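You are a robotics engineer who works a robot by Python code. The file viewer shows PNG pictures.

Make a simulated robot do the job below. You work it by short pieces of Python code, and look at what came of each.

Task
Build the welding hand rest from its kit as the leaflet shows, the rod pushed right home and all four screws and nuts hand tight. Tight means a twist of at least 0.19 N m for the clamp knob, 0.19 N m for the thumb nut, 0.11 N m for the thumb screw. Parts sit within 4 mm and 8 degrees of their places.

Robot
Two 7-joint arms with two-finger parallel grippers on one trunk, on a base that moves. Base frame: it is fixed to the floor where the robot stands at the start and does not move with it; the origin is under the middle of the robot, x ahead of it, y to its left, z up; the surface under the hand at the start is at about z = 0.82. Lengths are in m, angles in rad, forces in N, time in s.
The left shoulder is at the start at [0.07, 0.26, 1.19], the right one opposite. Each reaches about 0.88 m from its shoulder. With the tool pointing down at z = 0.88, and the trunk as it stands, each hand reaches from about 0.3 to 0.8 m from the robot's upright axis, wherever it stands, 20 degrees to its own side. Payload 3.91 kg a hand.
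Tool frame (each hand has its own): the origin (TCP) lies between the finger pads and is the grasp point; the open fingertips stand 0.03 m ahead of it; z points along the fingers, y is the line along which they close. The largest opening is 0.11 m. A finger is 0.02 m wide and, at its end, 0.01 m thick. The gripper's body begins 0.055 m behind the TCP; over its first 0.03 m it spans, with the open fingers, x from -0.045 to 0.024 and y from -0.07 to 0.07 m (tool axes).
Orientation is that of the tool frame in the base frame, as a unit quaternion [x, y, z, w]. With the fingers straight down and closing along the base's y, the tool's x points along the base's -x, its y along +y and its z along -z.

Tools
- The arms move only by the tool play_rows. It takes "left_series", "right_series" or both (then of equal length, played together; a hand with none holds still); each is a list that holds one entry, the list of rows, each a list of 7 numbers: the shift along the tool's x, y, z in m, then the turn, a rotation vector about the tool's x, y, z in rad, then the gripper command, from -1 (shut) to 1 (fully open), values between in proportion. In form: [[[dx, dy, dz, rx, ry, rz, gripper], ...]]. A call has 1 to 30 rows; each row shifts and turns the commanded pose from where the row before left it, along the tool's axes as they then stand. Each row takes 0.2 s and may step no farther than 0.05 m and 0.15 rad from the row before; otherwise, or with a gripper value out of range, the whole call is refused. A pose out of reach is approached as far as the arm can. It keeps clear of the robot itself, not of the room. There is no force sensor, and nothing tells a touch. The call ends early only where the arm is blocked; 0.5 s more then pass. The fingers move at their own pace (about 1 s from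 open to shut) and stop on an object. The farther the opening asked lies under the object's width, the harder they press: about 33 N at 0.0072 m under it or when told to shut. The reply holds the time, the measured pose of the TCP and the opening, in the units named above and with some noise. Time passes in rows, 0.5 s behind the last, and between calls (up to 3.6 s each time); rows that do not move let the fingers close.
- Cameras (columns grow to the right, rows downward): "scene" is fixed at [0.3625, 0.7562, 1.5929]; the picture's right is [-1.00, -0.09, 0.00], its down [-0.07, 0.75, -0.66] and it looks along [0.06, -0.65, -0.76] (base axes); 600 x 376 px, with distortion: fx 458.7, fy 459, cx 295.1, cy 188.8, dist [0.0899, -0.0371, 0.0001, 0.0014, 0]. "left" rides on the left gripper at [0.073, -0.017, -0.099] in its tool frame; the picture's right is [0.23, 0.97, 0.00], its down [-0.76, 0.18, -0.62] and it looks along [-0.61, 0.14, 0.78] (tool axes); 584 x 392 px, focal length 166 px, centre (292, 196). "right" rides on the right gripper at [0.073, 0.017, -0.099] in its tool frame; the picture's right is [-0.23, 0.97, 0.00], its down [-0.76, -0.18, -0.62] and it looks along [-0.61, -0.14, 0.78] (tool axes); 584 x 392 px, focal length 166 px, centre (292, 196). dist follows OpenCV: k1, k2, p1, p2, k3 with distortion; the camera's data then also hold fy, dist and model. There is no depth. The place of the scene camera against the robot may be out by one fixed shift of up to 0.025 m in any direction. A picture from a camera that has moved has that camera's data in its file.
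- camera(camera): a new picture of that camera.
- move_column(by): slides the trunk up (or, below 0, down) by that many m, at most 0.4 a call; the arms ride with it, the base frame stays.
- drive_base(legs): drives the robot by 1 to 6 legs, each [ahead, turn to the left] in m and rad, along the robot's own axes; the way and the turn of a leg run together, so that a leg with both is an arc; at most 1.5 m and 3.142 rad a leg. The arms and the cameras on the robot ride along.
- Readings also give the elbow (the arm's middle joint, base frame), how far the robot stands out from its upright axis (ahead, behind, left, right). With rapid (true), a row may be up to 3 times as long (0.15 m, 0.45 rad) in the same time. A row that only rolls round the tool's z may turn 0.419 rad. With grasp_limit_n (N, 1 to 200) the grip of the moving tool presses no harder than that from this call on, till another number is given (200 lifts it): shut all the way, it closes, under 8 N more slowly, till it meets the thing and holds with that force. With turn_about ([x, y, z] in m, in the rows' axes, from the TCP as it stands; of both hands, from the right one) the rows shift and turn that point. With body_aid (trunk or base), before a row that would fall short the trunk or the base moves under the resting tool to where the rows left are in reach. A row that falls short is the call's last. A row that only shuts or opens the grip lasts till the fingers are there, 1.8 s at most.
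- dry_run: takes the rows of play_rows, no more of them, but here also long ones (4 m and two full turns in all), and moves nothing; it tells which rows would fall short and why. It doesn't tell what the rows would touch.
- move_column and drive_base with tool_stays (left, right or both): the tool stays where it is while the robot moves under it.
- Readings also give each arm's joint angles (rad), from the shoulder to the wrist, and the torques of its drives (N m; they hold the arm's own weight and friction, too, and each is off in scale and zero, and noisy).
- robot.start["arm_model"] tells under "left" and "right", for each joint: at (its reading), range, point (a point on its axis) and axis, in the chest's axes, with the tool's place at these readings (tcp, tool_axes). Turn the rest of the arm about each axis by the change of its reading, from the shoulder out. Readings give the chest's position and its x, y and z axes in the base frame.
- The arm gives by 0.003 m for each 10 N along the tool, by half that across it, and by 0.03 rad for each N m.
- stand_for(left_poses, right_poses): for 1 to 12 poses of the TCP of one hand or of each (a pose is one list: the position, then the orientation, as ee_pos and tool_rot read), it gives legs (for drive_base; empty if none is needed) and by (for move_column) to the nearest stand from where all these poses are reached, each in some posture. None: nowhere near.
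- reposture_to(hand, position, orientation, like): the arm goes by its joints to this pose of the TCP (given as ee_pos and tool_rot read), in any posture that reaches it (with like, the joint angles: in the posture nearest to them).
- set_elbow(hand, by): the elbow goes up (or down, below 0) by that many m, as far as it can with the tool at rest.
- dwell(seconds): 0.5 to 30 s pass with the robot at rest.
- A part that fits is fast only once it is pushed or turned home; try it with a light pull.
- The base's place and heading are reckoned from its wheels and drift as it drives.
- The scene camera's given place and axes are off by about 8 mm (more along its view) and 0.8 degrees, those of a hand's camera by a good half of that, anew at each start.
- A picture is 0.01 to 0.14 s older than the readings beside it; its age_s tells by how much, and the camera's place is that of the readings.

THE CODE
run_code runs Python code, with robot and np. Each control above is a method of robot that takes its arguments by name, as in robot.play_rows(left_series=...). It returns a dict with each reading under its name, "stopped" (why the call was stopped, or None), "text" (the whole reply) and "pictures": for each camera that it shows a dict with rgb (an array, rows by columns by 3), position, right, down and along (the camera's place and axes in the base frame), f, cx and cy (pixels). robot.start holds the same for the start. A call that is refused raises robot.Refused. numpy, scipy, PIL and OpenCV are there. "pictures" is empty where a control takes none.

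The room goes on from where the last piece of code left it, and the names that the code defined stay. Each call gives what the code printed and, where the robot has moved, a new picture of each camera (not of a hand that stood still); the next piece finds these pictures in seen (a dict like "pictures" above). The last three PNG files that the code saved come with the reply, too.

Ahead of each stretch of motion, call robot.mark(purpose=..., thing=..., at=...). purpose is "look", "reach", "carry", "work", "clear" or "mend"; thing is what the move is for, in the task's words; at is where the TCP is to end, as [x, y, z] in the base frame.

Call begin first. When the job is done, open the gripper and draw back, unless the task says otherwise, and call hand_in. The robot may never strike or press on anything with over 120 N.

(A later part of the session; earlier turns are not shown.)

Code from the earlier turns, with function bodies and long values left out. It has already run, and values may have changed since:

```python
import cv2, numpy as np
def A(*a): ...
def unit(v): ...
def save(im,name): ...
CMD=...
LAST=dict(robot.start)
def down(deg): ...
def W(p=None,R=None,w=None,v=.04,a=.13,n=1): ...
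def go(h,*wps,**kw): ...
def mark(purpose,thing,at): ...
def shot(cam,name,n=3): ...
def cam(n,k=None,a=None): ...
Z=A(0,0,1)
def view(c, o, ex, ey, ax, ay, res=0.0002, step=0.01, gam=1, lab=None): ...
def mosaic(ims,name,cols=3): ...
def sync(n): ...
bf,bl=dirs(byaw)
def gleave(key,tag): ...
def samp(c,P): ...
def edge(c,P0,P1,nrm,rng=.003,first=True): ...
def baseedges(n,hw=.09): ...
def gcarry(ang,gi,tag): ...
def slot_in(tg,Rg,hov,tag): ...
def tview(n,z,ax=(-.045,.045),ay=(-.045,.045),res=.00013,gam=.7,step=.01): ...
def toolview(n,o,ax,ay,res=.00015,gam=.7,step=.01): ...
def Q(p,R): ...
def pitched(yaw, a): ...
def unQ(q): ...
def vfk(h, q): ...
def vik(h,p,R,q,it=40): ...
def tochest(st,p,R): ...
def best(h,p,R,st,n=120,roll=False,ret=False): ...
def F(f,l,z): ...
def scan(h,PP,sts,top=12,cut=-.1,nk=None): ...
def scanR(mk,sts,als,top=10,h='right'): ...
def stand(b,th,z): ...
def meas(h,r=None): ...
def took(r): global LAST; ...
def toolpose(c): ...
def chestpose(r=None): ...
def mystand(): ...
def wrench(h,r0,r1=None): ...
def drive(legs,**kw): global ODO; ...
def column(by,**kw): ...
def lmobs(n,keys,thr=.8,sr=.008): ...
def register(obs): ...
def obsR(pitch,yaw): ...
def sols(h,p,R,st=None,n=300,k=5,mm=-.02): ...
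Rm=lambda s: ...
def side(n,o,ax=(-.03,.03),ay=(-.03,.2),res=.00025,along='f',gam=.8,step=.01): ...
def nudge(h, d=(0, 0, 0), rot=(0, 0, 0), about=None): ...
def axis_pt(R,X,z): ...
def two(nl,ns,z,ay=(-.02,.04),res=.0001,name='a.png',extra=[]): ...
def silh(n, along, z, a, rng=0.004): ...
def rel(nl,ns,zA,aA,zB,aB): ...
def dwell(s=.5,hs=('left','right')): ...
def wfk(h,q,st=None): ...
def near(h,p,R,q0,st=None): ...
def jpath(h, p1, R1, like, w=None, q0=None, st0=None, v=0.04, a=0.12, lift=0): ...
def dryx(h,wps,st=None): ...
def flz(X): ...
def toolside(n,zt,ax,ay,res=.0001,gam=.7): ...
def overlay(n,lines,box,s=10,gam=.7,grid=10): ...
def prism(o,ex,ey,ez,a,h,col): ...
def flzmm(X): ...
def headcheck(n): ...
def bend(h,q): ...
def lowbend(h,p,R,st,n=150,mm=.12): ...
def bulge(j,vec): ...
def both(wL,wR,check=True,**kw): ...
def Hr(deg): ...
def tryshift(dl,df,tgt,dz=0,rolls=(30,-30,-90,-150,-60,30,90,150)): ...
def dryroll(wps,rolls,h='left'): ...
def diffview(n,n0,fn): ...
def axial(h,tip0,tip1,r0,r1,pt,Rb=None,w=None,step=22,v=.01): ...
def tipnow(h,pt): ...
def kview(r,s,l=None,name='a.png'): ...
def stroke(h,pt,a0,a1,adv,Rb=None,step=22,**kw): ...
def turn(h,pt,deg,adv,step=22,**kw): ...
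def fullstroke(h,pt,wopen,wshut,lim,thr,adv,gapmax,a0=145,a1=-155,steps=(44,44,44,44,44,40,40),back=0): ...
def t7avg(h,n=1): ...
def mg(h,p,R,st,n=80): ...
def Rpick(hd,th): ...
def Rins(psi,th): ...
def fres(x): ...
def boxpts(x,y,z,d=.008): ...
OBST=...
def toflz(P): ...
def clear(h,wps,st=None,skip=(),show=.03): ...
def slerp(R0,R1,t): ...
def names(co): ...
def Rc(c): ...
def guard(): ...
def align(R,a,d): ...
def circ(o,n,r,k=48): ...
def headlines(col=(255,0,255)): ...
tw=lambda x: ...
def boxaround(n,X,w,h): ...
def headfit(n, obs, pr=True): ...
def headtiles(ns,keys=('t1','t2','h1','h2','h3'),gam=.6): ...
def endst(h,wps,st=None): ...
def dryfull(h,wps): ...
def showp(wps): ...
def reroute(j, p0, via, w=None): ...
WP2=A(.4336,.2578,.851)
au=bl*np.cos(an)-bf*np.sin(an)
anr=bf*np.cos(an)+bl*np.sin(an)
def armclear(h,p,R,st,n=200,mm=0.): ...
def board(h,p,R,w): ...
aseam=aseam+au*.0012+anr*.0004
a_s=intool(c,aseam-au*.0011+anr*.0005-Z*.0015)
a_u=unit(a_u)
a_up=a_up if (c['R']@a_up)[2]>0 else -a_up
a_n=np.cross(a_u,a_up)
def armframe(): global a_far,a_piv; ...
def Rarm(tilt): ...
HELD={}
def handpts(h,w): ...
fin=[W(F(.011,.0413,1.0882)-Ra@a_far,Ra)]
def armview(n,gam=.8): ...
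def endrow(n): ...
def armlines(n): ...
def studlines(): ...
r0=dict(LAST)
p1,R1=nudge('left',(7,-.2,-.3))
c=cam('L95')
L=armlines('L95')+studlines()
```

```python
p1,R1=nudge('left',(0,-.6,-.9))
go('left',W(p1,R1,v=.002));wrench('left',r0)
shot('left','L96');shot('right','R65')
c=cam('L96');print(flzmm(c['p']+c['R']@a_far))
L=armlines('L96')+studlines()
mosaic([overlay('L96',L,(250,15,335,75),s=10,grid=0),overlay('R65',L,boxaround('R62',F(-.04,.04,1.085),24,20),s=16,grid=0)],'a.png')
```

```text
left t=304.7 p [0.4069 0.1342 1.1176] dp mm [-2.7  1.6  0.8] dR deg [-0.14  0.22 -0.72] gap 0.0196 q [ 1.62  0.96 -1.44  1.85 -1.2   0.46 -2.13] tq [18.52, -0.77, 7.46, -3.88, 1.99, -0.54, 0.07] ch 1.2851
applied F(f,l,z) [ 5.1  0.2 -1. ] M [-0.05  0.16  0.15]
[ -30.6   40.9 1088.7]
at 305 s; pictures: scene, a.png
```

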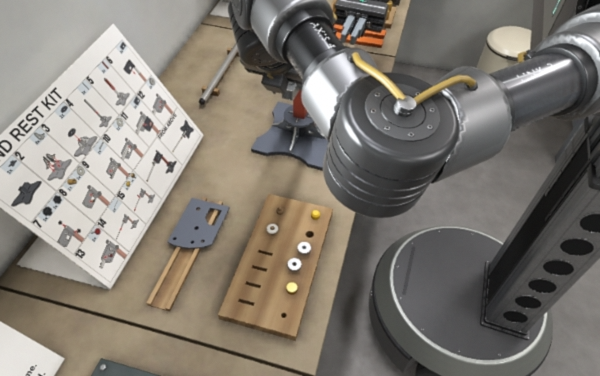

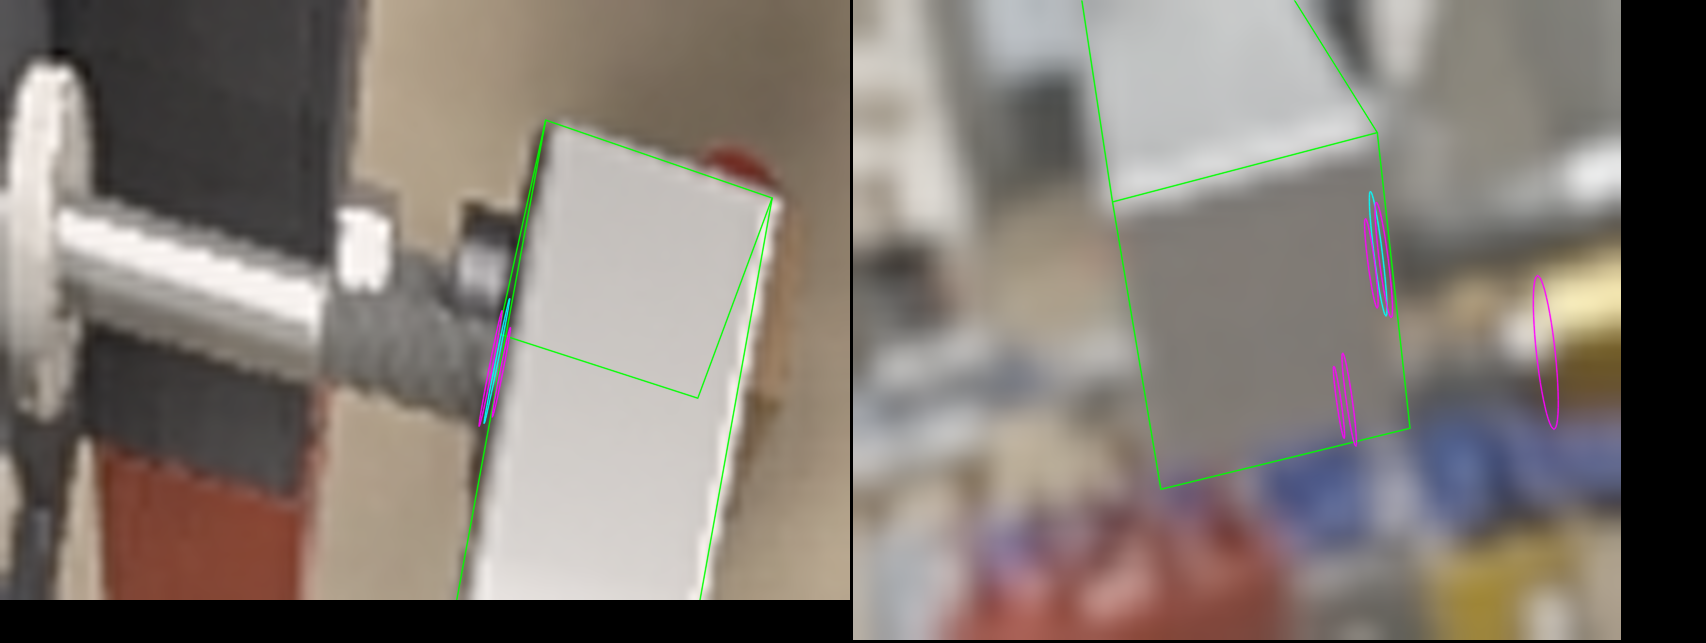

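```python
mark('mend','grey arm',fin[0]['p'])
p1,R1=nudge('left',(-6.3,0,0))
go('left',W(p1,R1,v=.004));wrench('left',r0)
shot('left','L97');shot('right','R66')
c=cam('L97');print(flzmm(c['p']+c['R']@a_far))
L=armlines('L97')+studlines()
mosaic([overlay('L97',L,(250,15,335,75),s=10,grid=0),overlay('R66',L,boxaround('R62',F(-.04,.04,1.085),24,20),s=16,grid=0)],'a.png')
```

```text
left t=305.6 p [0.4029 0.1331 1.1168] dp mm [-0.7 -1.  -0. ] dR deg [ 0.03  0.07 -0.08] gap 0.0196 q [ 1.61  0.97 -1.44  1.88 -1.19  0.44 -2.1 ] tq [17.36, -0.15, 6.99, -2.0, 1.52, 0.33, -0.28] ch 1.2851
applied F(f,l,z) [-0.8  1.2 -1.2] M [-0.25 -0.13 -0.06]
[ -32.9   39.4 1088.4]
at 306 s; pictures: scene, left, a.png
```

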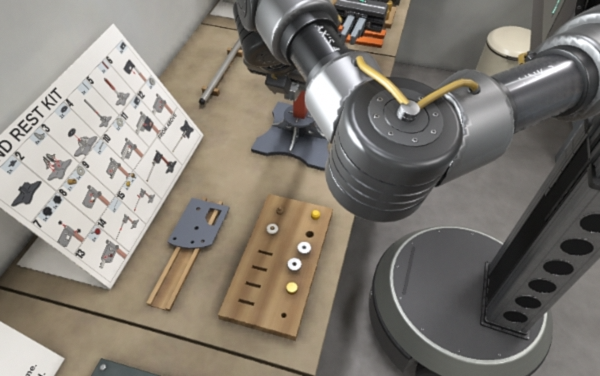

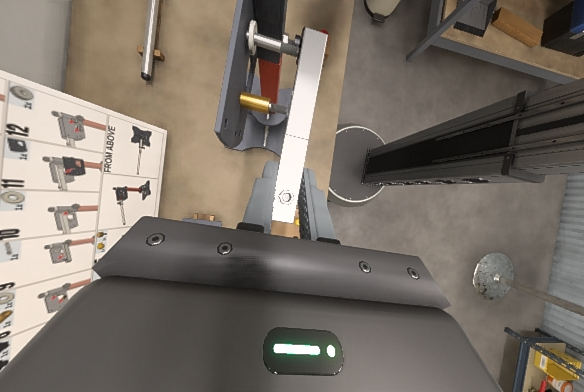

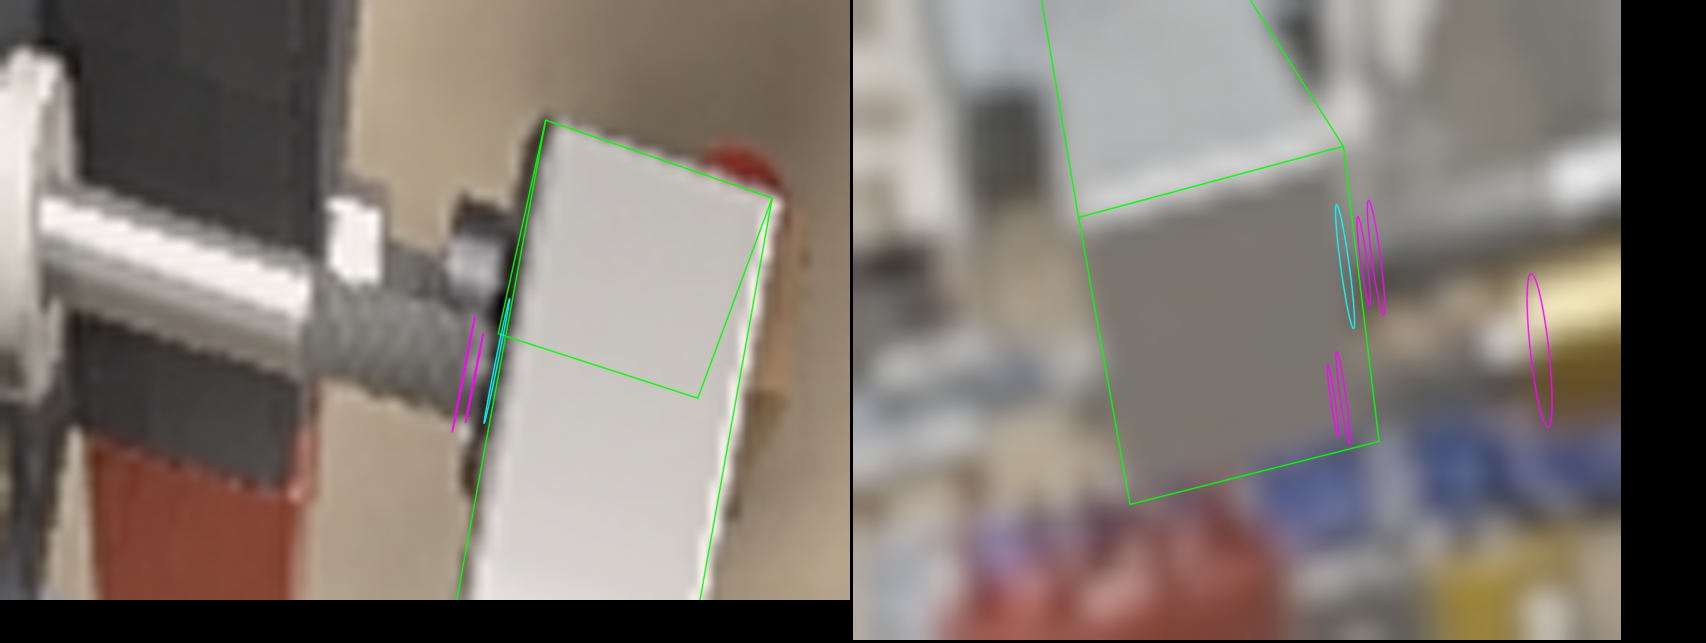

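```python
o_=aseam-au*.0012-anr*.0004-anr*.0095-au*.08-Z*.0095
ims=[view(n,o_,-au,Z,(-.014,.018),(-.014,.014),.00008,.002,.6) for n in ['L84','L83','L85','L80','L68','L67']]
save(np.vstack([np.hstack(ims[:3]),np.hstack(ims[3:])]),'a.png')
```

```text
at 306 s; pictures: a.png
```

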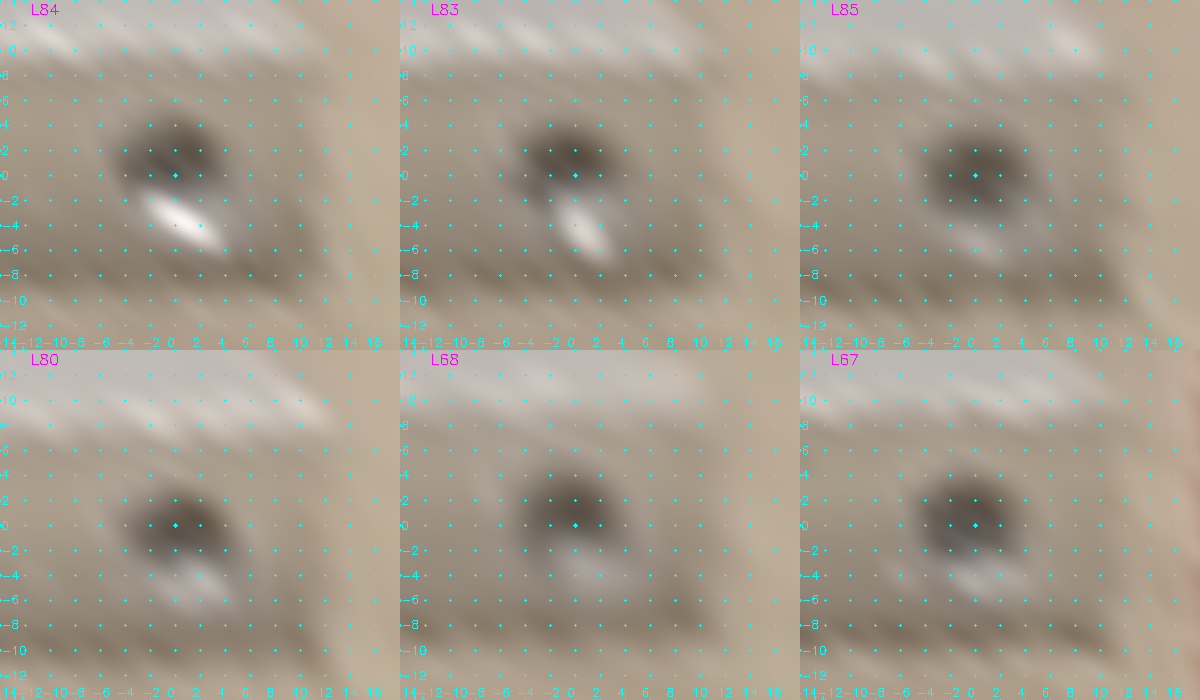

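```python
def armframe():
    global a_piv,a_far
    a_piv=a_s-a_u*.0809-a_up*.01;a_far=a_piv+a_n*.01
armframe()
def pivview(nl,nr):
    c=cam(nl);X=c['p']+c['R']@a_far;r=unit(X-c['position']);ex=c['R']@a_n;ey=unit(np.cross(ex,r));ey=ey if ey@bl>0 else -ey
    im=view(c,X,ex,ey,(-.008,.03),(-.018,.008),.00005,.002,.7,nl+' up=left/down')
    e=c['p']+c['R']@(a_s-a_u*.092);r2=unit(e-c['position']);y=((c['position']+r2*((X-c['position'])@np.cross(ex,ey))/(r2@np.cross(ex,ey)))-X)@ey
    cv2.line(im,(0,int((.008-y)/.00005)),(200,int((.008-y)/.00005)),(0,255,0),1)
    for y in(-.004,.004):cv2.line(im,(160,int((.008-y)/.00005)),(760,int((.008-y)/.00005)),(255,0,255),1)
    cr=cam(nr);r=unit(X-cr['position']);ey=unit(np.cross(ex,r));ey=ey if ey[2]>0 else -ey
    im2=view(cr,X,ex,ey,(-.022,.028),(-.018,.014),.00005*32/26,.002,.8,nr);n_=np.cross(ex,ey);k=.00005*32/26
    for j in(0,1):
        e=c['p']+c['R']@(a_s-a_u*.092-a_up*.02*j);r2=unit(e-cr['position']);y=((cr['position']+r2*((X-cr['position'])@n_)/(r2@n_))-X)@ey
        cv2.line(im2,(0,int((.014-y)/k)),(400,int((.014-y)/k)),(0,255,0),1)
    for y in(-.004,.004):cv2.line(im2,(380,int((.014-y)/k)),(900,int((.014-y)/k)),(255,0,255),1)
    print(flzmm(X));return [im,im2]
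mosaic(pivview('L97','R66'),'a.png');mosaic(pivview('L94','R63'),'b.png')
```

```text
[ -32.9   38.5 1088.3]
[ -33.7   39.4 1088.6]
at 306 s; pictures: a.png, b.png
```

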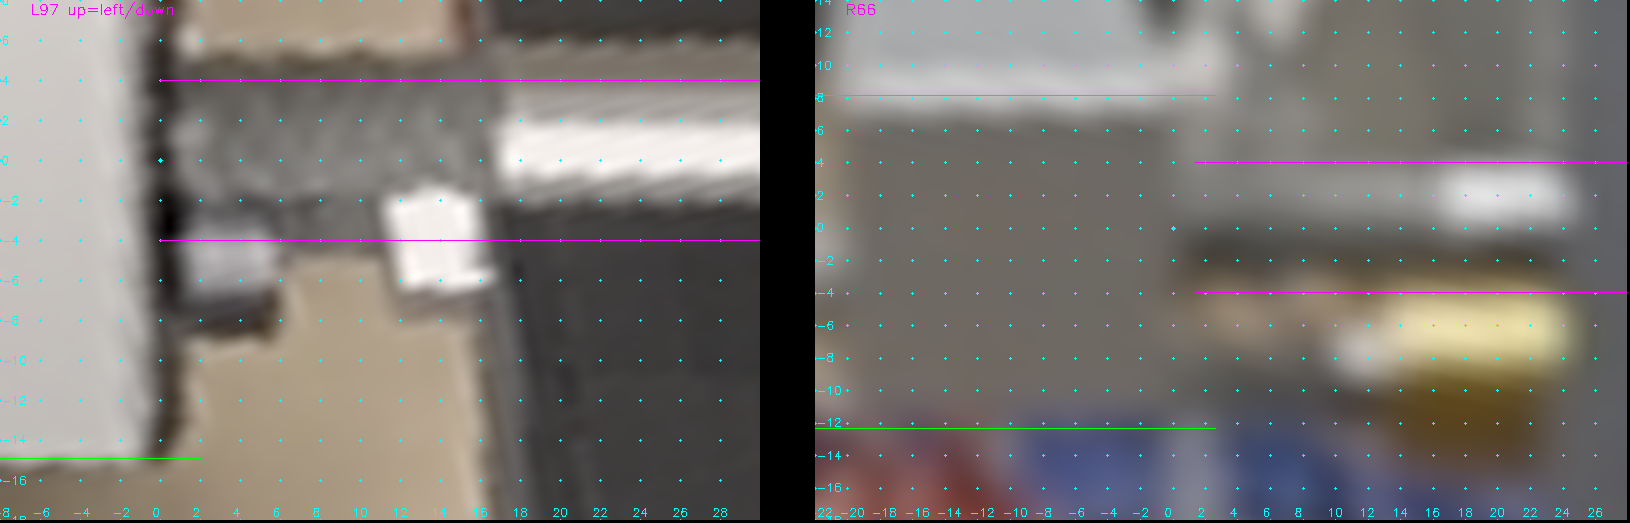

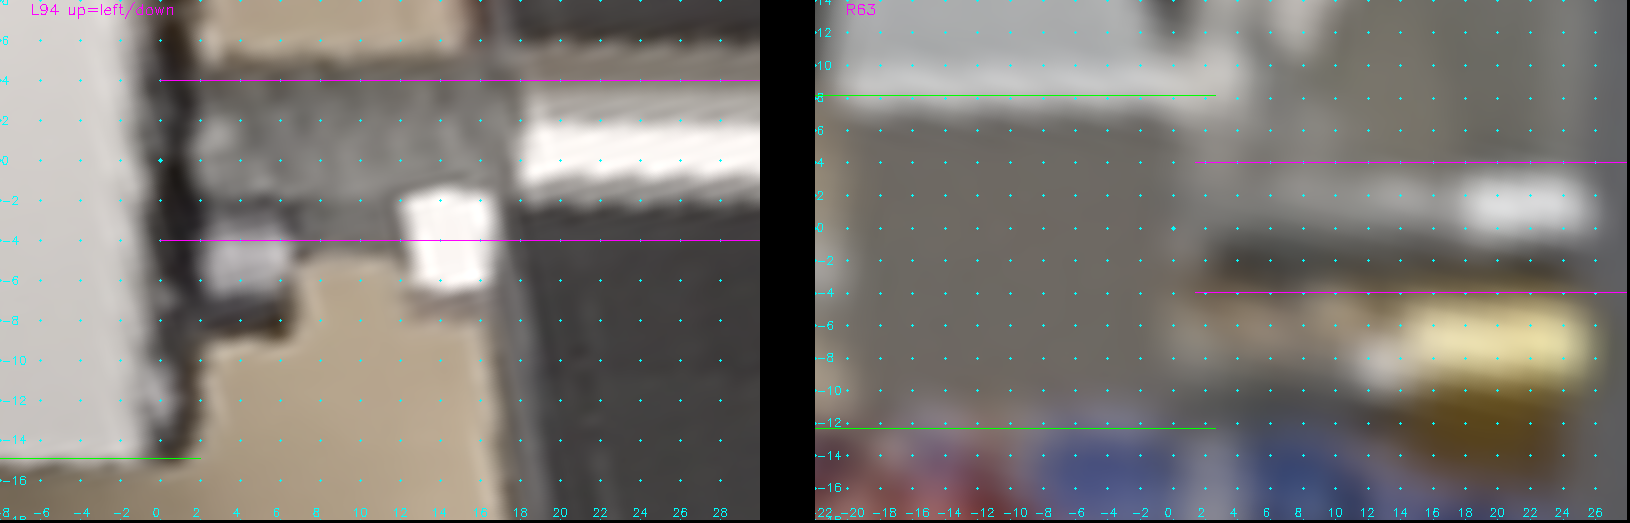

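```python
p1,R1=nudge('left',(0,2.0,-.1))
go('left',W(p1,R1,v=.004));r0=dict(LAST)
shot('left','L98');shot('right','R67')
mosaic(pivview('L98','R67'),'a.png')
```

```text
left t=306.1 p [0.4034 0.1364 1.1177] dp mm [-0.5  0.4  1. ] dR deg [-0.13  0.09 -0.07] gap 0.0196 q [ 1.61  0.98 -1.44  1.88 -1.19  0.44 -2.1 ] tq [18.08, 0.25, 7.47, -2.25, 1.62, 0.33, -0.21] ch 1.2851
[ -34.3   41.9 1088. ]
at 306 s; pictures: scene, a.png
```

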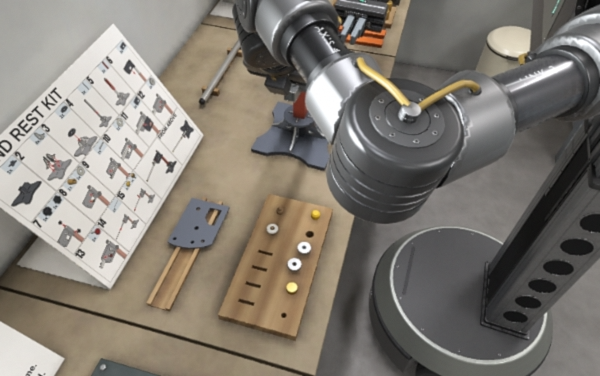

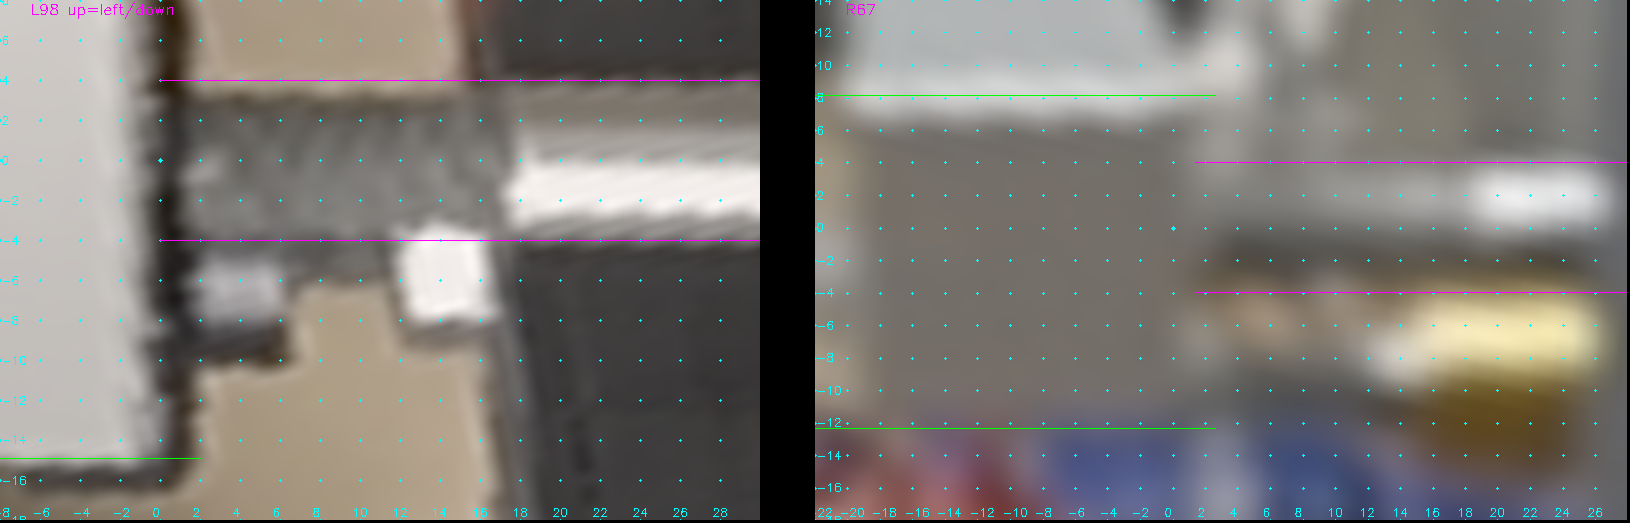

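```python
mark('carry','grey arm',fin[0]['p'])
p1,R1=nudge('left',(6.5,0,0))
go('left',W(p1,R1,v=.002));wrench('left',r0)
shot('left','L99');shot('right','R68')
mosaic(pivview('L99','R68'),'a.png')
```

```text
left t=307.4 p [0.4092 0.1337 1.1164] dp mm [-1.2 -0.8 -0.3] dR deg [ 0.05  0.04 -0.15] gap 0.0196 q [ 1.61  0.96 -1.44  1.85 -1.19  0.45 -2.12] tq [18.73, -0.06, 7.83, -3.05, 1.4, 0.05, -0.06] ch 1.2851
applied F(f,l,z) [1.7 0.3 0.9] M [0.24 0.18 0.05]
[ -27.1   41.2 1087.4]
at 307 s; pictures: scene, left, a.png
```

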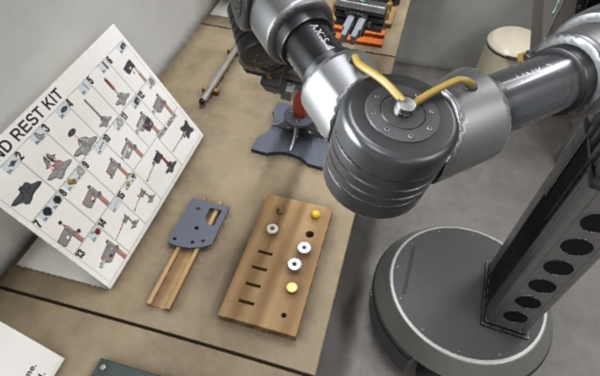

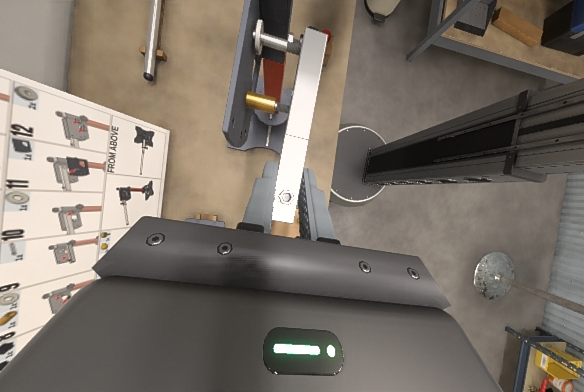

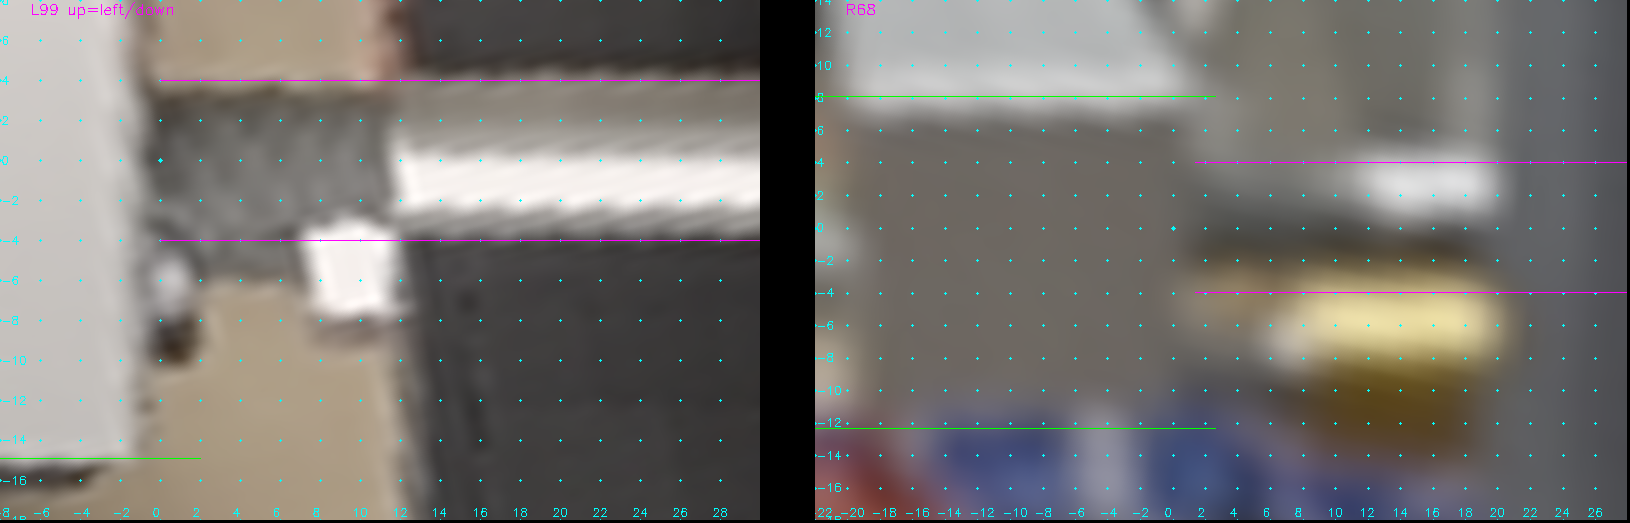

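```python
print(flzmm(CMD['left']['p']+CMD['left']['R']@a_far))
p1,R1=nudge('left',(18,0,0))
go('left',W(p1,R1,v=.004));Fw=wrench('left',r0)
if Fw[:3]@bf<5:
    p1,R1=nudge('left',(17,0,0))
    go('left',W(p1,R1,v=.005));Fw=wrench('left',r0)
shot('left','L100');shot('right','R69')
c=cam('L100');print(flzmm(c['p']+c['R']@a_far))
X=c['p']+c['R']@a_far
mosaic([view('L100',A(X[0],X[1],1.0882),bf,bl,(-.045,.02),(-.025,.14),.0002,.005,.7)],'a.png')
```

```text
[ -26.4   41.9 1087.1]
left t=308.9 p [0.4283 0.1293 1.1149] dp mm [ 0.5 -0.9 -1.8] dR deg [-0.02  0.12 -0.17] gap 0.0196 q [ 1.62  0.92 -1.45  1.77 -1.2   0.46 -2.17] tq [18.52, 0.34, 7.95, -1.8, 1.53, 0.21, -0.15] ch 1.2851
applied F(f,l,z) [-0.6 -0.1  1. ] M [ 0.2  -0.1   0.14]
left t=310.0 p [0.4435 0.1248 1.1161] dp mm [-0.8 -1.2 -0.6] dR deg [ 0.14  0.11 -0.18] gap 0.0196 q [ 1.63  0.89 -1.47  1.69 -1.22  0.48 -2.21] tq [19.72, 1.22, 7.67, -2.64, 1.5, -0.06, -0.18] ch 1.2851
applied F(f,l,z) [0.7 2.2 2.1] M [ 0.22 -0.06  0.07]
[   7.3   40.  1086.7]
at 310 s; pictures: scene, left, a.png
```

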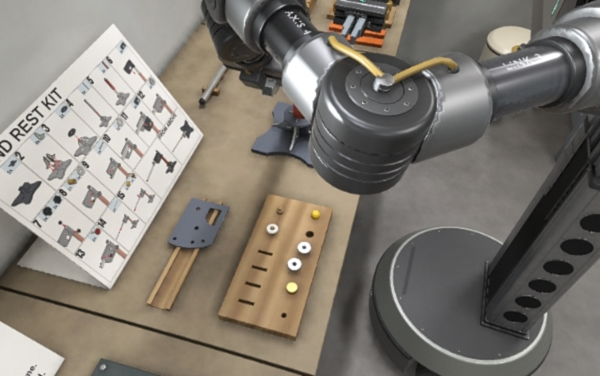

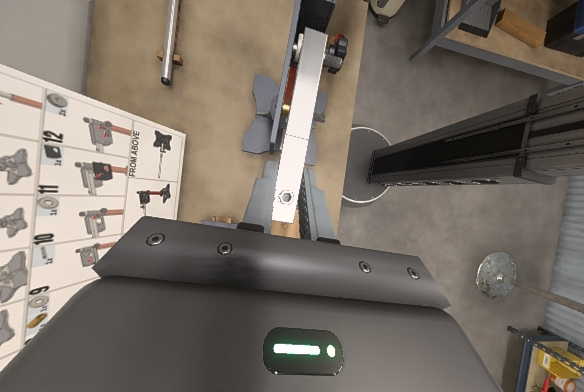

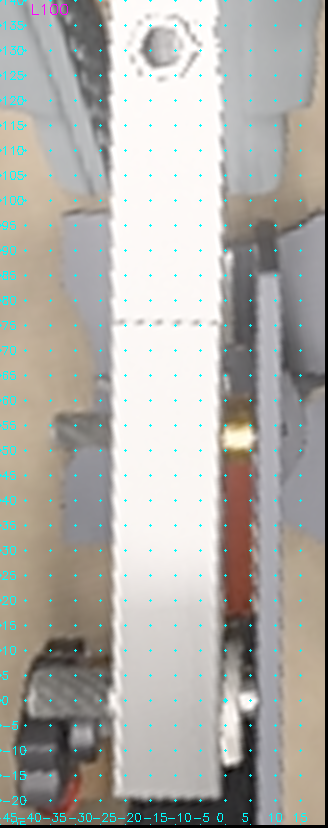

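```python
p1,R1=nudge('left',(3.2,.3,.3),(-3.0,0,0),about=a_piv)
go('left',W(p1,R1,v=.002,a=.015));Fw=wrench('left',r0)
shot('left','L101');shot('right','R70')
c=cam('L101');print(flzmm(c['p']+c['R']@a_far),np.round(np.array([bf,bl,Z])@c['R']@a_u,3))
X=c['p']+c['R']@a_far
mosaic([view('L101',A(X[0],X[1],1.0882),bl,-bf,(-.025,.14),(-.02,.045),.00014,.005,.7)],'a.png')
```

```text
left t=311.2 p [0.4481 0.1248 1.1107] dp mm [ 0.3 -2.1  0.4] dR deg [ 0.28 -0.03 -0.18] gap 0.0196 q [ 1.6   0.9  -1.46  1.67 -1.18  0.5  -2.24] tq [19.89, 0.99, 7.99, -2.12, 1.94, 0.36, -0.11] ch 1.2852
applied F(f,l,z) [-0.3  0.8  3. ] M [ 0.06 -0.05  0.16]
[  12.3   40.5 1087.5] [-0.     1.     0.011]
at 311 s; pictures: scene, left, a.png
```

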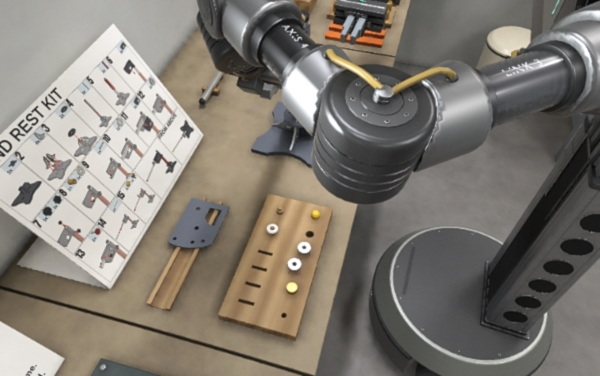

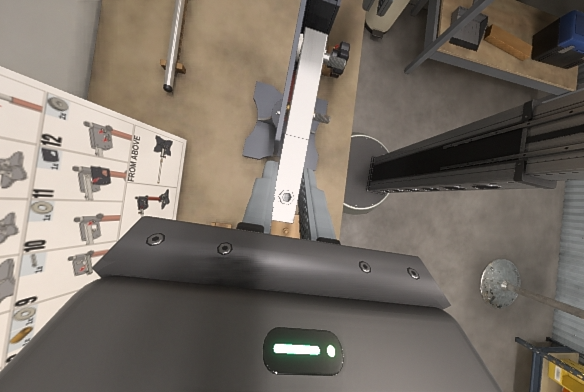

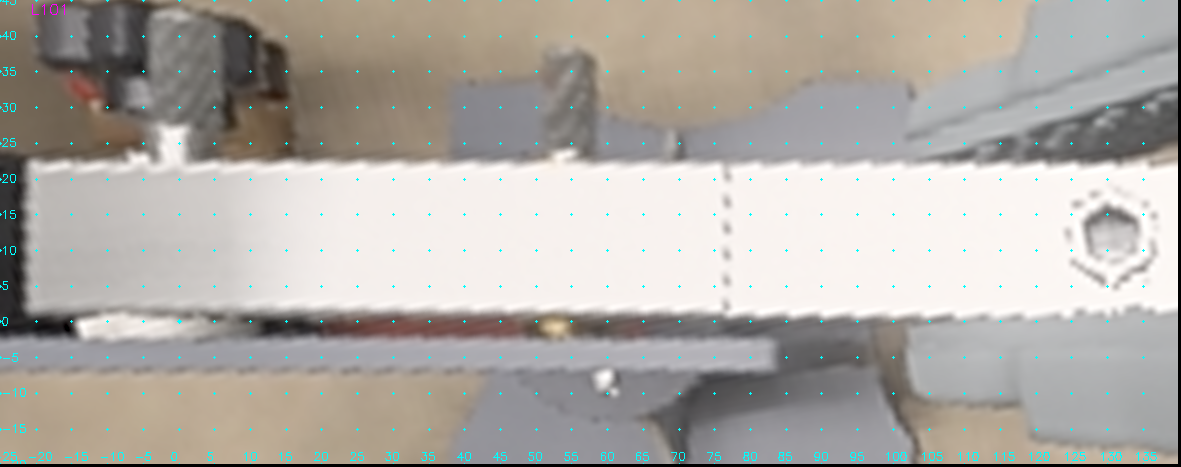

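```python
del HELD['left']
OBST['arm']=((-.0095,.0115),(.03,.192),(1.077,1.099));OBST['boss']=((-.005,.007),(.165,.178),(1.098,1.107));OBST['spacer']=((-.012,.014),(.079,.093),(1.064,1.078))
for z in [1.285,1.36,1.42]:
    st=mystand()[:3]+(z,);print('trunk',z)
    for nm,p,R in [('w256',WP2+Z*.026,down(256)),('w256hov',WP2+Z*.05,down(256)),('lvl',F(-.075,.0413,1.088),Hr(90)),('lvlfar',F(-.09,.12,1.07),Hr(90))]:
        print(nm);sols('left',p,R,st,k=3,mm=.03)
```

```text
trunk 1.285
w256
  m 0.05 [ 1.17  0.85 -1.42  1.58 -1.42 -0.26  0.68] elbow z 1.18
  m 0.30 [ 1.44  0.84 -1.89  1.63 -1.16 -0.11  0.78] elbow z 1.24
  m 0.43 [ 1.55  0.81 -2.09  1.65 -1.04 -0.06  0.83] elbow z 1.26
  m 0.04 [ 1.76  0.67 -2.53  1.69 -0.72  0.05  0.96] elbow z 1.32
w256hov
  m 0.03 [ 1.25  0.87 -1.47  1.63 -1.44 -0.21  0.73] elbow z 1.20
  m 0.27 [ 1.5   0.85 -1.91  1.68 -1.19 -0.08  0.81] elbow z 1.26
  m 0.41 [ 1.64  0.81 -2.15  1.7  -1.04 -0.02  0.87] elbow z 1.29
  m 0.04 [ 1.82  0.68 -2.53  1.73 -0.76  0.07  0.98] elbow z 1.33
lvl
  m 0.04 [ 0.01  0.   -0.85  2.4   1.04 -0.52 -2.26] elbow z 0.91
  m 0.10 [ 0.13  0.09 -1.02  2.41  1.27 -0.5  -2.28] elbow z 0.91
  m 0.10 [ 0.17  0.11 -1.07  2.41  1.34 -0.5  -2.28] elbow z 0.91
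  m 0.04 [ 0.22  0.14 -1.15  2.41  1.43 -0.49 -2.29] elbow z 0.92
lvlfar
  m 0.04 [-0.21  0.1  -0.47  2.47  0.58 -0.58 -1.92] elbow z 0.91
  m 0.04 [-0.15  0.19 -0.61  2.48  0.77 -0.57 -1.96] elbow z 0.91
  m 0.05 [-0.25 -0.   -0.34  2.47  0.4  -0.59 -1.89] elbow z 0.91
  m 0.03 [-0.07  0.28 -0.75  2.48  0.95 -0.55 -1.99] elbow z 0.91
trunk 1.36
w256
  m 0.14 [ 0.29  0.08  0.25  1.56  0.03 -1.86 -1.87] elbow z 1.01
  m 0.28 [ 1.12  0.8  -1.58  1.43 -1.18 -0.26  0.58] elbow z 1.23
  m 0.52 [ 1.35  0.75 -2.04  1.48 -0.94 -0.11  0.72] elbow z 1.28
  m 0.04 [ 1.57  0.61 -2.53  1.53 -0.61  0.03  0.93] elbow z 1.33
w256hov
  m 0.07 [ 0.3   0.11  0.21  1.62  0.11 -1.94 -1.91] elbow z 1.01
  m 0.31 [ 1.24  0.81 -1.73  1.51 -1.16 -0.2   0.66] elbow z 1.26
  m 0.50 [ 1.42  0.77 -2.06  1.54 -0.97 -0.09  0.76] elbow z 1.30
  m 0.03 [ 1.63  0.63 -2.53  1.59 -0.64  0.03  0.94] elbow z 1.35
lvl
  m 0.22 [-0.09  0.11 -0.82  2.21  0.89 -0.34 -1.94] elbow z 0.98
  m 0.22 [ 0.03  0.2  -1.01  2.2   1.11 -0.35 -1.92] elbow z 0.98
  m 0.22 [ 0.11  0.25 -1.13  2.2   1.24 -0.36 -1.92] elbow z 0.99
  m 0.06 [ 0.22  0.29 -1.28  2.2   1.4  -0.38 -1.91] elbow z 1.00
lvlfar
  m 0.15 [-0.29  0.17 -0.46  2.27  0.51 -0.32 -1.73] elbow z 0.99
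  m 0.15 [-0.02  0.47 -0.99  2.26  1.09 -0.34 -1.71] elbow z 1.01
  m 0.15 [ 0.13  0.53 -1.23  2.26  1.31 -0.35 -1.7 ] elbow z 1.02
  m 0.03 [ 0.22  0.55 -1.37  2.26  1.44 -0.35 -1.7 ] elbow z 1.03
trunk 1.42
w256
  m 0.33 [ 0.27  0.07  0.27  1.39 -0.02 -1.68 -1.84] elbow z 1.07
  m 0.32 [ 0.92  0.72 -1.4   1.23 -1.14 -0.35  0.38] elbow z 1.24
  m 0.59 [ 1.19  0.7  -1.97  1.3  -0.88 -0.12  0.61] elbow z 1.29
  m 0.04 [ 1.41  0.56 -2.52  1.36 -0.53  0.05  0.89] elbow z 1.34
w256hov
  m 0.26 [ 0.27  0.08  0.25  1.47  0.03 -1.75 -1.87] elbow z 1.07
  m 0.29 [ 0.98  0.75 -1.43  1.31 -1.18 -0.33  0.45] elbow z 1.26
  m 0.56 [ 1.25  0.72 -1.99  1.38 -0.91 -0.12  0.66] elbow z 1.31
  m 0.05 [ 1.47  0.58 -2.52  1.43 -0.57  0.03  0.9 ] elbow z 1.36
lvl
  m 0.20 [-0.14  0.14 -0.79  2.03  0.81 -0.18 -1.76] elbow z 1.04
  m 0.06 [-0.25 -0.   -0.57  2.04  0.55 -0.15 -1.82] elbow z 1.05
  m 0.21 [ 0.11  0.3  -1.2   2.01  1.24 -0.27 -1.68] elbow z 1.05
  m 0.06 [ 0.23  0.33 -1.38  1.99  1.41 -0.31 -1.65] elbow z 1.06
lvlfar
  m 0.13 [-0.3   0.22 -0.51  2.08  0.55 -0.14 -1.61] elbow z 1.06
  m 0.13 [-0.01  0.49 -1.07  2.06  1.12 -0.22 -1.51] elbow z 1.07
  m 0.14 [ 0.14  0.55 -1.31  2.04  1.32 -0.26 -1.48] elbow z 1.09
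  m 0.03 [ 0.23  0.56 -1.45  2.04  1.44 -0.28 -1.47] elbow z 1.09
at 311 s; pictures: none, as the robot has not moved
```

```python
gw=A(-.004,0,.0262)
for hd in [-30,0,20,40,60]:
    R=Rpick(hd,30);print('pick',hd);sols('left',WP2-Z*.001-R@gw,R,k=3,mm=.05)
for psi in [-20,0,20,40]:
    R=Rins(psi,30);print('ins',psi);sols('left',F(-.045,.0413,1.0882)-R@gw,R,k=3,mm=.05)
print(LAST['left_joint angles'])
```

```text
pick -30
  m 0.13 [ 0.25  0.81 -0.14  1.81 -1.34 -0.56 -1.93] elbow z 1.04
  m 0.64 [ 0.68  1.15 -1.04  1.87 -0.8  -0.37 -1.73] elbow z 1.16
  m 0.63 [ 0.91  1.18 -1.38  1.88 -0.67 -0.34 -1.68] elbow z 1.19
  m 0.06 [ 1.66  1.04 -2.51  1.9  -0.2  -0.28 -1.48] elbow z 1.28
pick 0
  m 0.13 [ 0.16 -0.03  0.24  1.99  0.82 -1.66  2.08] elbow z 0.92
  m 0.53 [ 0.75  1.08 -1.14  1.98 -0.9  -0.76 -1.1 ] elbow z 1.15
  m 0.53 [ 0.97  1.11 -1.46  1.99 -0.78 -0.74 -1.04] elbow z 1.18
  m 0.08 [ 1.65  0.93 -2.49  2.   -0.35 -0.67 -0.83] elbow z 1.28
pick 20
  m 0.10 [ 0.07  0.06  0.27  2.02 -0.24 -1.58 -2.83] elbow z 0.91
  m 0.36 [ 1.07  0.97 -1.53  1.98 -1.11 -0.9  -0.41] elbow z 1.17
  m 0.52 [ 1.34  0.94 -1.94  1.99 -0.94 -0.85 -0.32] elbow z 1.22
  m 0.06 [ 1.67  0.75 -2.5   2.01 -0.65 -0.78 -0.16] elbow z 1.29
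pick 40
  m 0.15 [ 0.17  0.12  0.27  1.95 -0.99 -1.74 -1.77] elbow z 0.92
  m 0.12 [ 0.45  0.69 -1.03  1.92  1.35 -1.79 -2.82] elbow z 1.01
  m 0.33 [ 1.53  0.68 -2.23  1.94 -1.14 -0.75  0.41] elbow z 1.25
  m 0.07 [ 1.66  0.57 -2.49  1.96 -0.95 -0.7   0.48] elbow z 1.29
pick 60
  m 0.10 [ 0.22  0.19  0.08  1.88 -0.84 -1.91 -1.42] elbow z 0.93
  m 0.12 [ 0.39  0.63 -0.8   1.89  0.67 -1.89 -2.06] elbow z 1.00
  m 0.22 [ 1.58  0.52 -2.32  1.84 -1.24 -0.55  0.86] elbow z 1.27
  m 0.09 [ 1.65  0.45 -2.47  1.85 -1.12 -0.5   0.91] elbow z 1.29
ins -20
  m 0.08 [-0.14 -0.01  0.03  2.33 -0.57 -0.36  2.19] elbow z 0.91
  m 0.19 [-0.07  0.37 -0.42  2.33  0.02 -0.36  2.18] elbow z 0.93
  m 0.19 [ 0.22  0.67 -1.    2.33  0.6  -0.36  2.17] elbow z 0.98
  m 0.06 [ 0.91  0.69 -2.05  2.33  1.41 -0.35  2.16] elbow z 1.09
ins 0
  m 0.08 [-0.05  0.01  0.11  2.42 -0.81 -0.61  2.12] elbow z 0.91
  m 0.10 [ 0.04  0.48 -0.48  2.41 -0.02 -0.63  2.03] elbow z 0.94
  m 0.10 [ 0.3   0.72 -1.    2.41  0.51 -0.62  1.96] elbow z 1.00
  m 0.05 [ 1.06  0.71 -2.16  2.43  1.41 -0.56  1.86] elbow z 1.12
ins 20
  none, best 0.04
ins 40
  none, best -0.01
[1.595, 0.902, -1.459, 1.669, -1.182, 0.499, -2.239]
at 311 s; pictures: none, as the robot has not moved
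```

```python
stU=mystand()[:3]+(1.36,)
for hd in [0,20,40]:
    R=Rpick(hd,32);print('pick',hd);sols('left',WP2-Z*.001-R@gw,R,stU,k=3,mm=.05)
for psi in [-20,0,15,30]:
    R=Rins(psi,32);print('ins',psi);sols('left',F(-.05,.0413,1.0882)-R@gw,R,stU,k=3,mm=.05)
print(flzmm(A(.5941,.2128,.836)),flzmm(A(.5868,.2595,.836)),flzmm(A(.6239,.2877,.836)))
save(np.vstack([view(n,F(.125,.33,.836),-bl,bf,(-.08,.09),(-.055,.06),.0002,.01,.7) for n in ['L86','L77']]),'a.png')
```

```text
pick 0
  m 0.47 [ 0.02  0.29  0.28  1.78 -1.   -1.1  -2.31] elbow z 1.00
  m 0.71 [ 0.12  0.78 -0.38  1.8  -0.76 -0.88 -1.77] elbow z 1.09
  m 0.69 [ 0.8   1.05 -1.51  1.83 -0.4  -0.74 -1.33] elbow z 1.21
  m 0.05 [ 1.43  0.86 -2.51  1.83 -0.07 -0.7  -0.97] elbow z 1.30
pick 20
  m 0.06 [ 0.01 -0.01  0.18  1.84  0.34 -1.28  2.94] elbow z 0.98
  m 0.69 [ 0.27  0.8  -0.63  1.82 -0.75 -1.11 -1.29] elbow z 1.10
  m 0.69 [ 0.65  0.94 -1.23  1.82 -0.7  -1.01 -0.94] elbow z 1.17
  m 0.09 [ 1.44  0.72 -2.48  1.84 -0.43 -0.86 -0.33] elbow z 1.30
pick 40
  m 0.19 [ 0.14  0.08 -0.18  1.72  1.28 -1.23  2.7 ] elbow z 0.99
  m 0.57 [ 0.18  0.56 -0.35  1.78 -0.8  -1.43 -1.25] elbow z 1.04
  m 0.19 [ 0.47  0.7  -0.75  1.72 -1.27 -1.28 -0.5 ] elbow z 1.10
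  m 0.08 [ 1.46  0.53 -2.48  1.77 -0.84 -0.79  0.39] elbow z 1.30
ins -20
  m 0.13 [-0.23 -0.02  0.06  2.13 -0.59 -0.09  2.05] elbow z 0.98
  m 0.39 [ 0.13  0.66 -1.01  2.13  0.57 -0.09  2.23] elbow z 1.05
  m 0.40 [ 0.54  0.74 -1.65  2.11  1.05 -0.14  2.3 ] elbow z 1.10
  m 0.07 [ 0.83  0.67 -2.12  2.09  1.4  -0.19  2.34] elbow z 1.14
ins 0
  m 0.13 [-0.18 -0.02  0.13  2.23 -0.75 -0.36  1.89] elbow z 0.98
  m 0.28 [ 0.23  0.75 -1.07  2.23  0.53 -0.36  1.99] elbow z 1.07
  m 0.29 [ 0.82  0.77 -1.98  2.23  1.16 -0.38  2.03] elbow z 1.15
  m 0.05 [ 1.01  0.68 -2.3   2.22  1.41 -0.4   2.04] elbow z 1.18
ins 15
  m 0.14 [-0.13 -0.02  0.14  2.31 -0.85 -0.58  1.79] elbow z 0.98
  m 0.20 [ 0.27  0.75 -1.06  2.31  0.46 -0.58  1.8 ] elbow z 1.08
  m 0.21 [ 0.97  0.74 -2.12  2.31  1.23 -0.58  1.8 ] elbow z 1.18
  m 0.06 [ 1.09  0.67 -2.34  2.31  1.41 -0.58  1.8 ] elbow z 1.20
ins 30
  m 0.12 [-0.07 -0.02  0.13  2.37 -0.96 -0.81  1.71] elbow z 0.98
  m 0.15 [ 0.06  0.54 -0.6   2.37 -0.   -0.83  1.62] elbow z 1.03
  m 0.14 [ 0.34  0.74 -1.1   2.37  0.48 -0.83  1.57] elbow z 1.08
  m 0.08 [ 1.08  0.67 -2.25  2.38  1.39 -0.79  1.5 ] elbow z 1.20
[122.9 290.3 836. ] [104.6 333.9 836. ] [133.8 370.2 836. ]
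at 311 s; pictures: a.png
```

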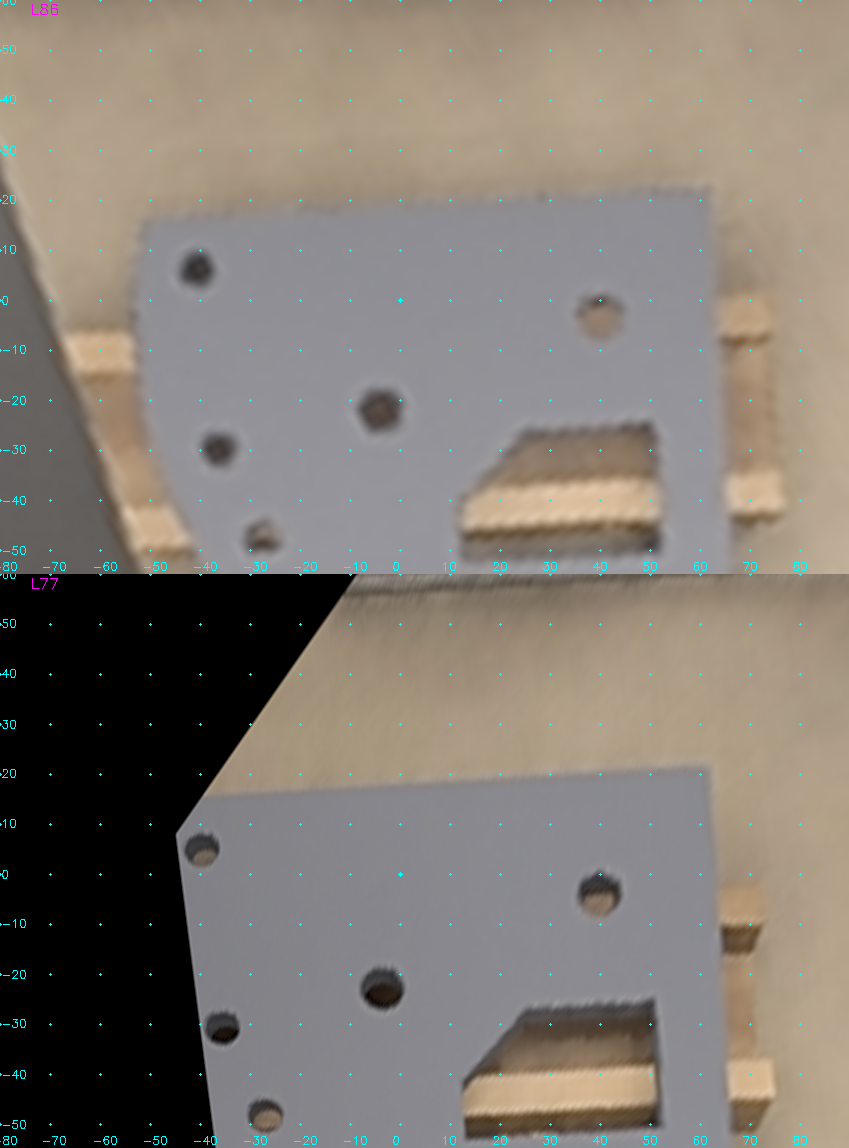

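```python
Rw=Rpick(20,32);pw=WP2-Z*.001-Rw@gw;hv=pw-Rw[:,2]*.03
R0_=CMD['left']['R'];p0_=CMD['left']['p']
w0=[W(w=.034,n=1),W(p0_-R0_[:,2]*.04,R0_,w=.036,v=.03)]
yw=lambda hd,th:Rpick(hd,th)
j=[W(F(-.015,.255,1.125),yw(-72,39)),W(F(-.05,.285,1.04),yw(-35,36)),W(F(-.07,.29,.95),yw(3,33)),W(hv,Rw,w=.036)]
clear('left',w0+j+[W(pw,Rw)]);print(flzmm(hv))
if dryfull('left',w0+j+[W(pw,Rw)]):
    mark('clear','grey arm',w0[1]['p']);go('left',*w0,quiet=True)
    shot('left','L102');shot('right','R71')
    mark('reach','second washer',pw);go('left',*j)
    shot('left','L103');shot('right','R72');shot('scene','S46')
    mosaic([view('L103',WP2,-bl,bf,(-.02,.02),(-.02,.02),.0001,.005),view('L102',F(0,.0413,1.0982),bl,-bf,(-.025,.16),(-.02,.045),.0002,.005,.7)],'a.png')
```

```text
21 rows; {'finger-plate': (9, 0), 'finger-arm': (6, 0), 'finger-boss': (11, 0), 'finger-table': (24, 20), 'finger-tray': (6, 20)}
[-68.5 286.4 899.8]
  dry 21 every row is in reach
left t=316.8 p [0.4043 0.2554 0.8999] dp mm [-3.1  0.4  0.1] dR deg [-0.   -0.08 -0.09] gap 0.0353 q [ 1.22  0.97 -1.68  2.12 -1.22 -0.93 -0.18] tq [15.64, 2.82, 5.38, 0.05, 0.53, -0.78, -0.11] ch 1.2824
at 317 s; pictures: scene, left, a.png
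```

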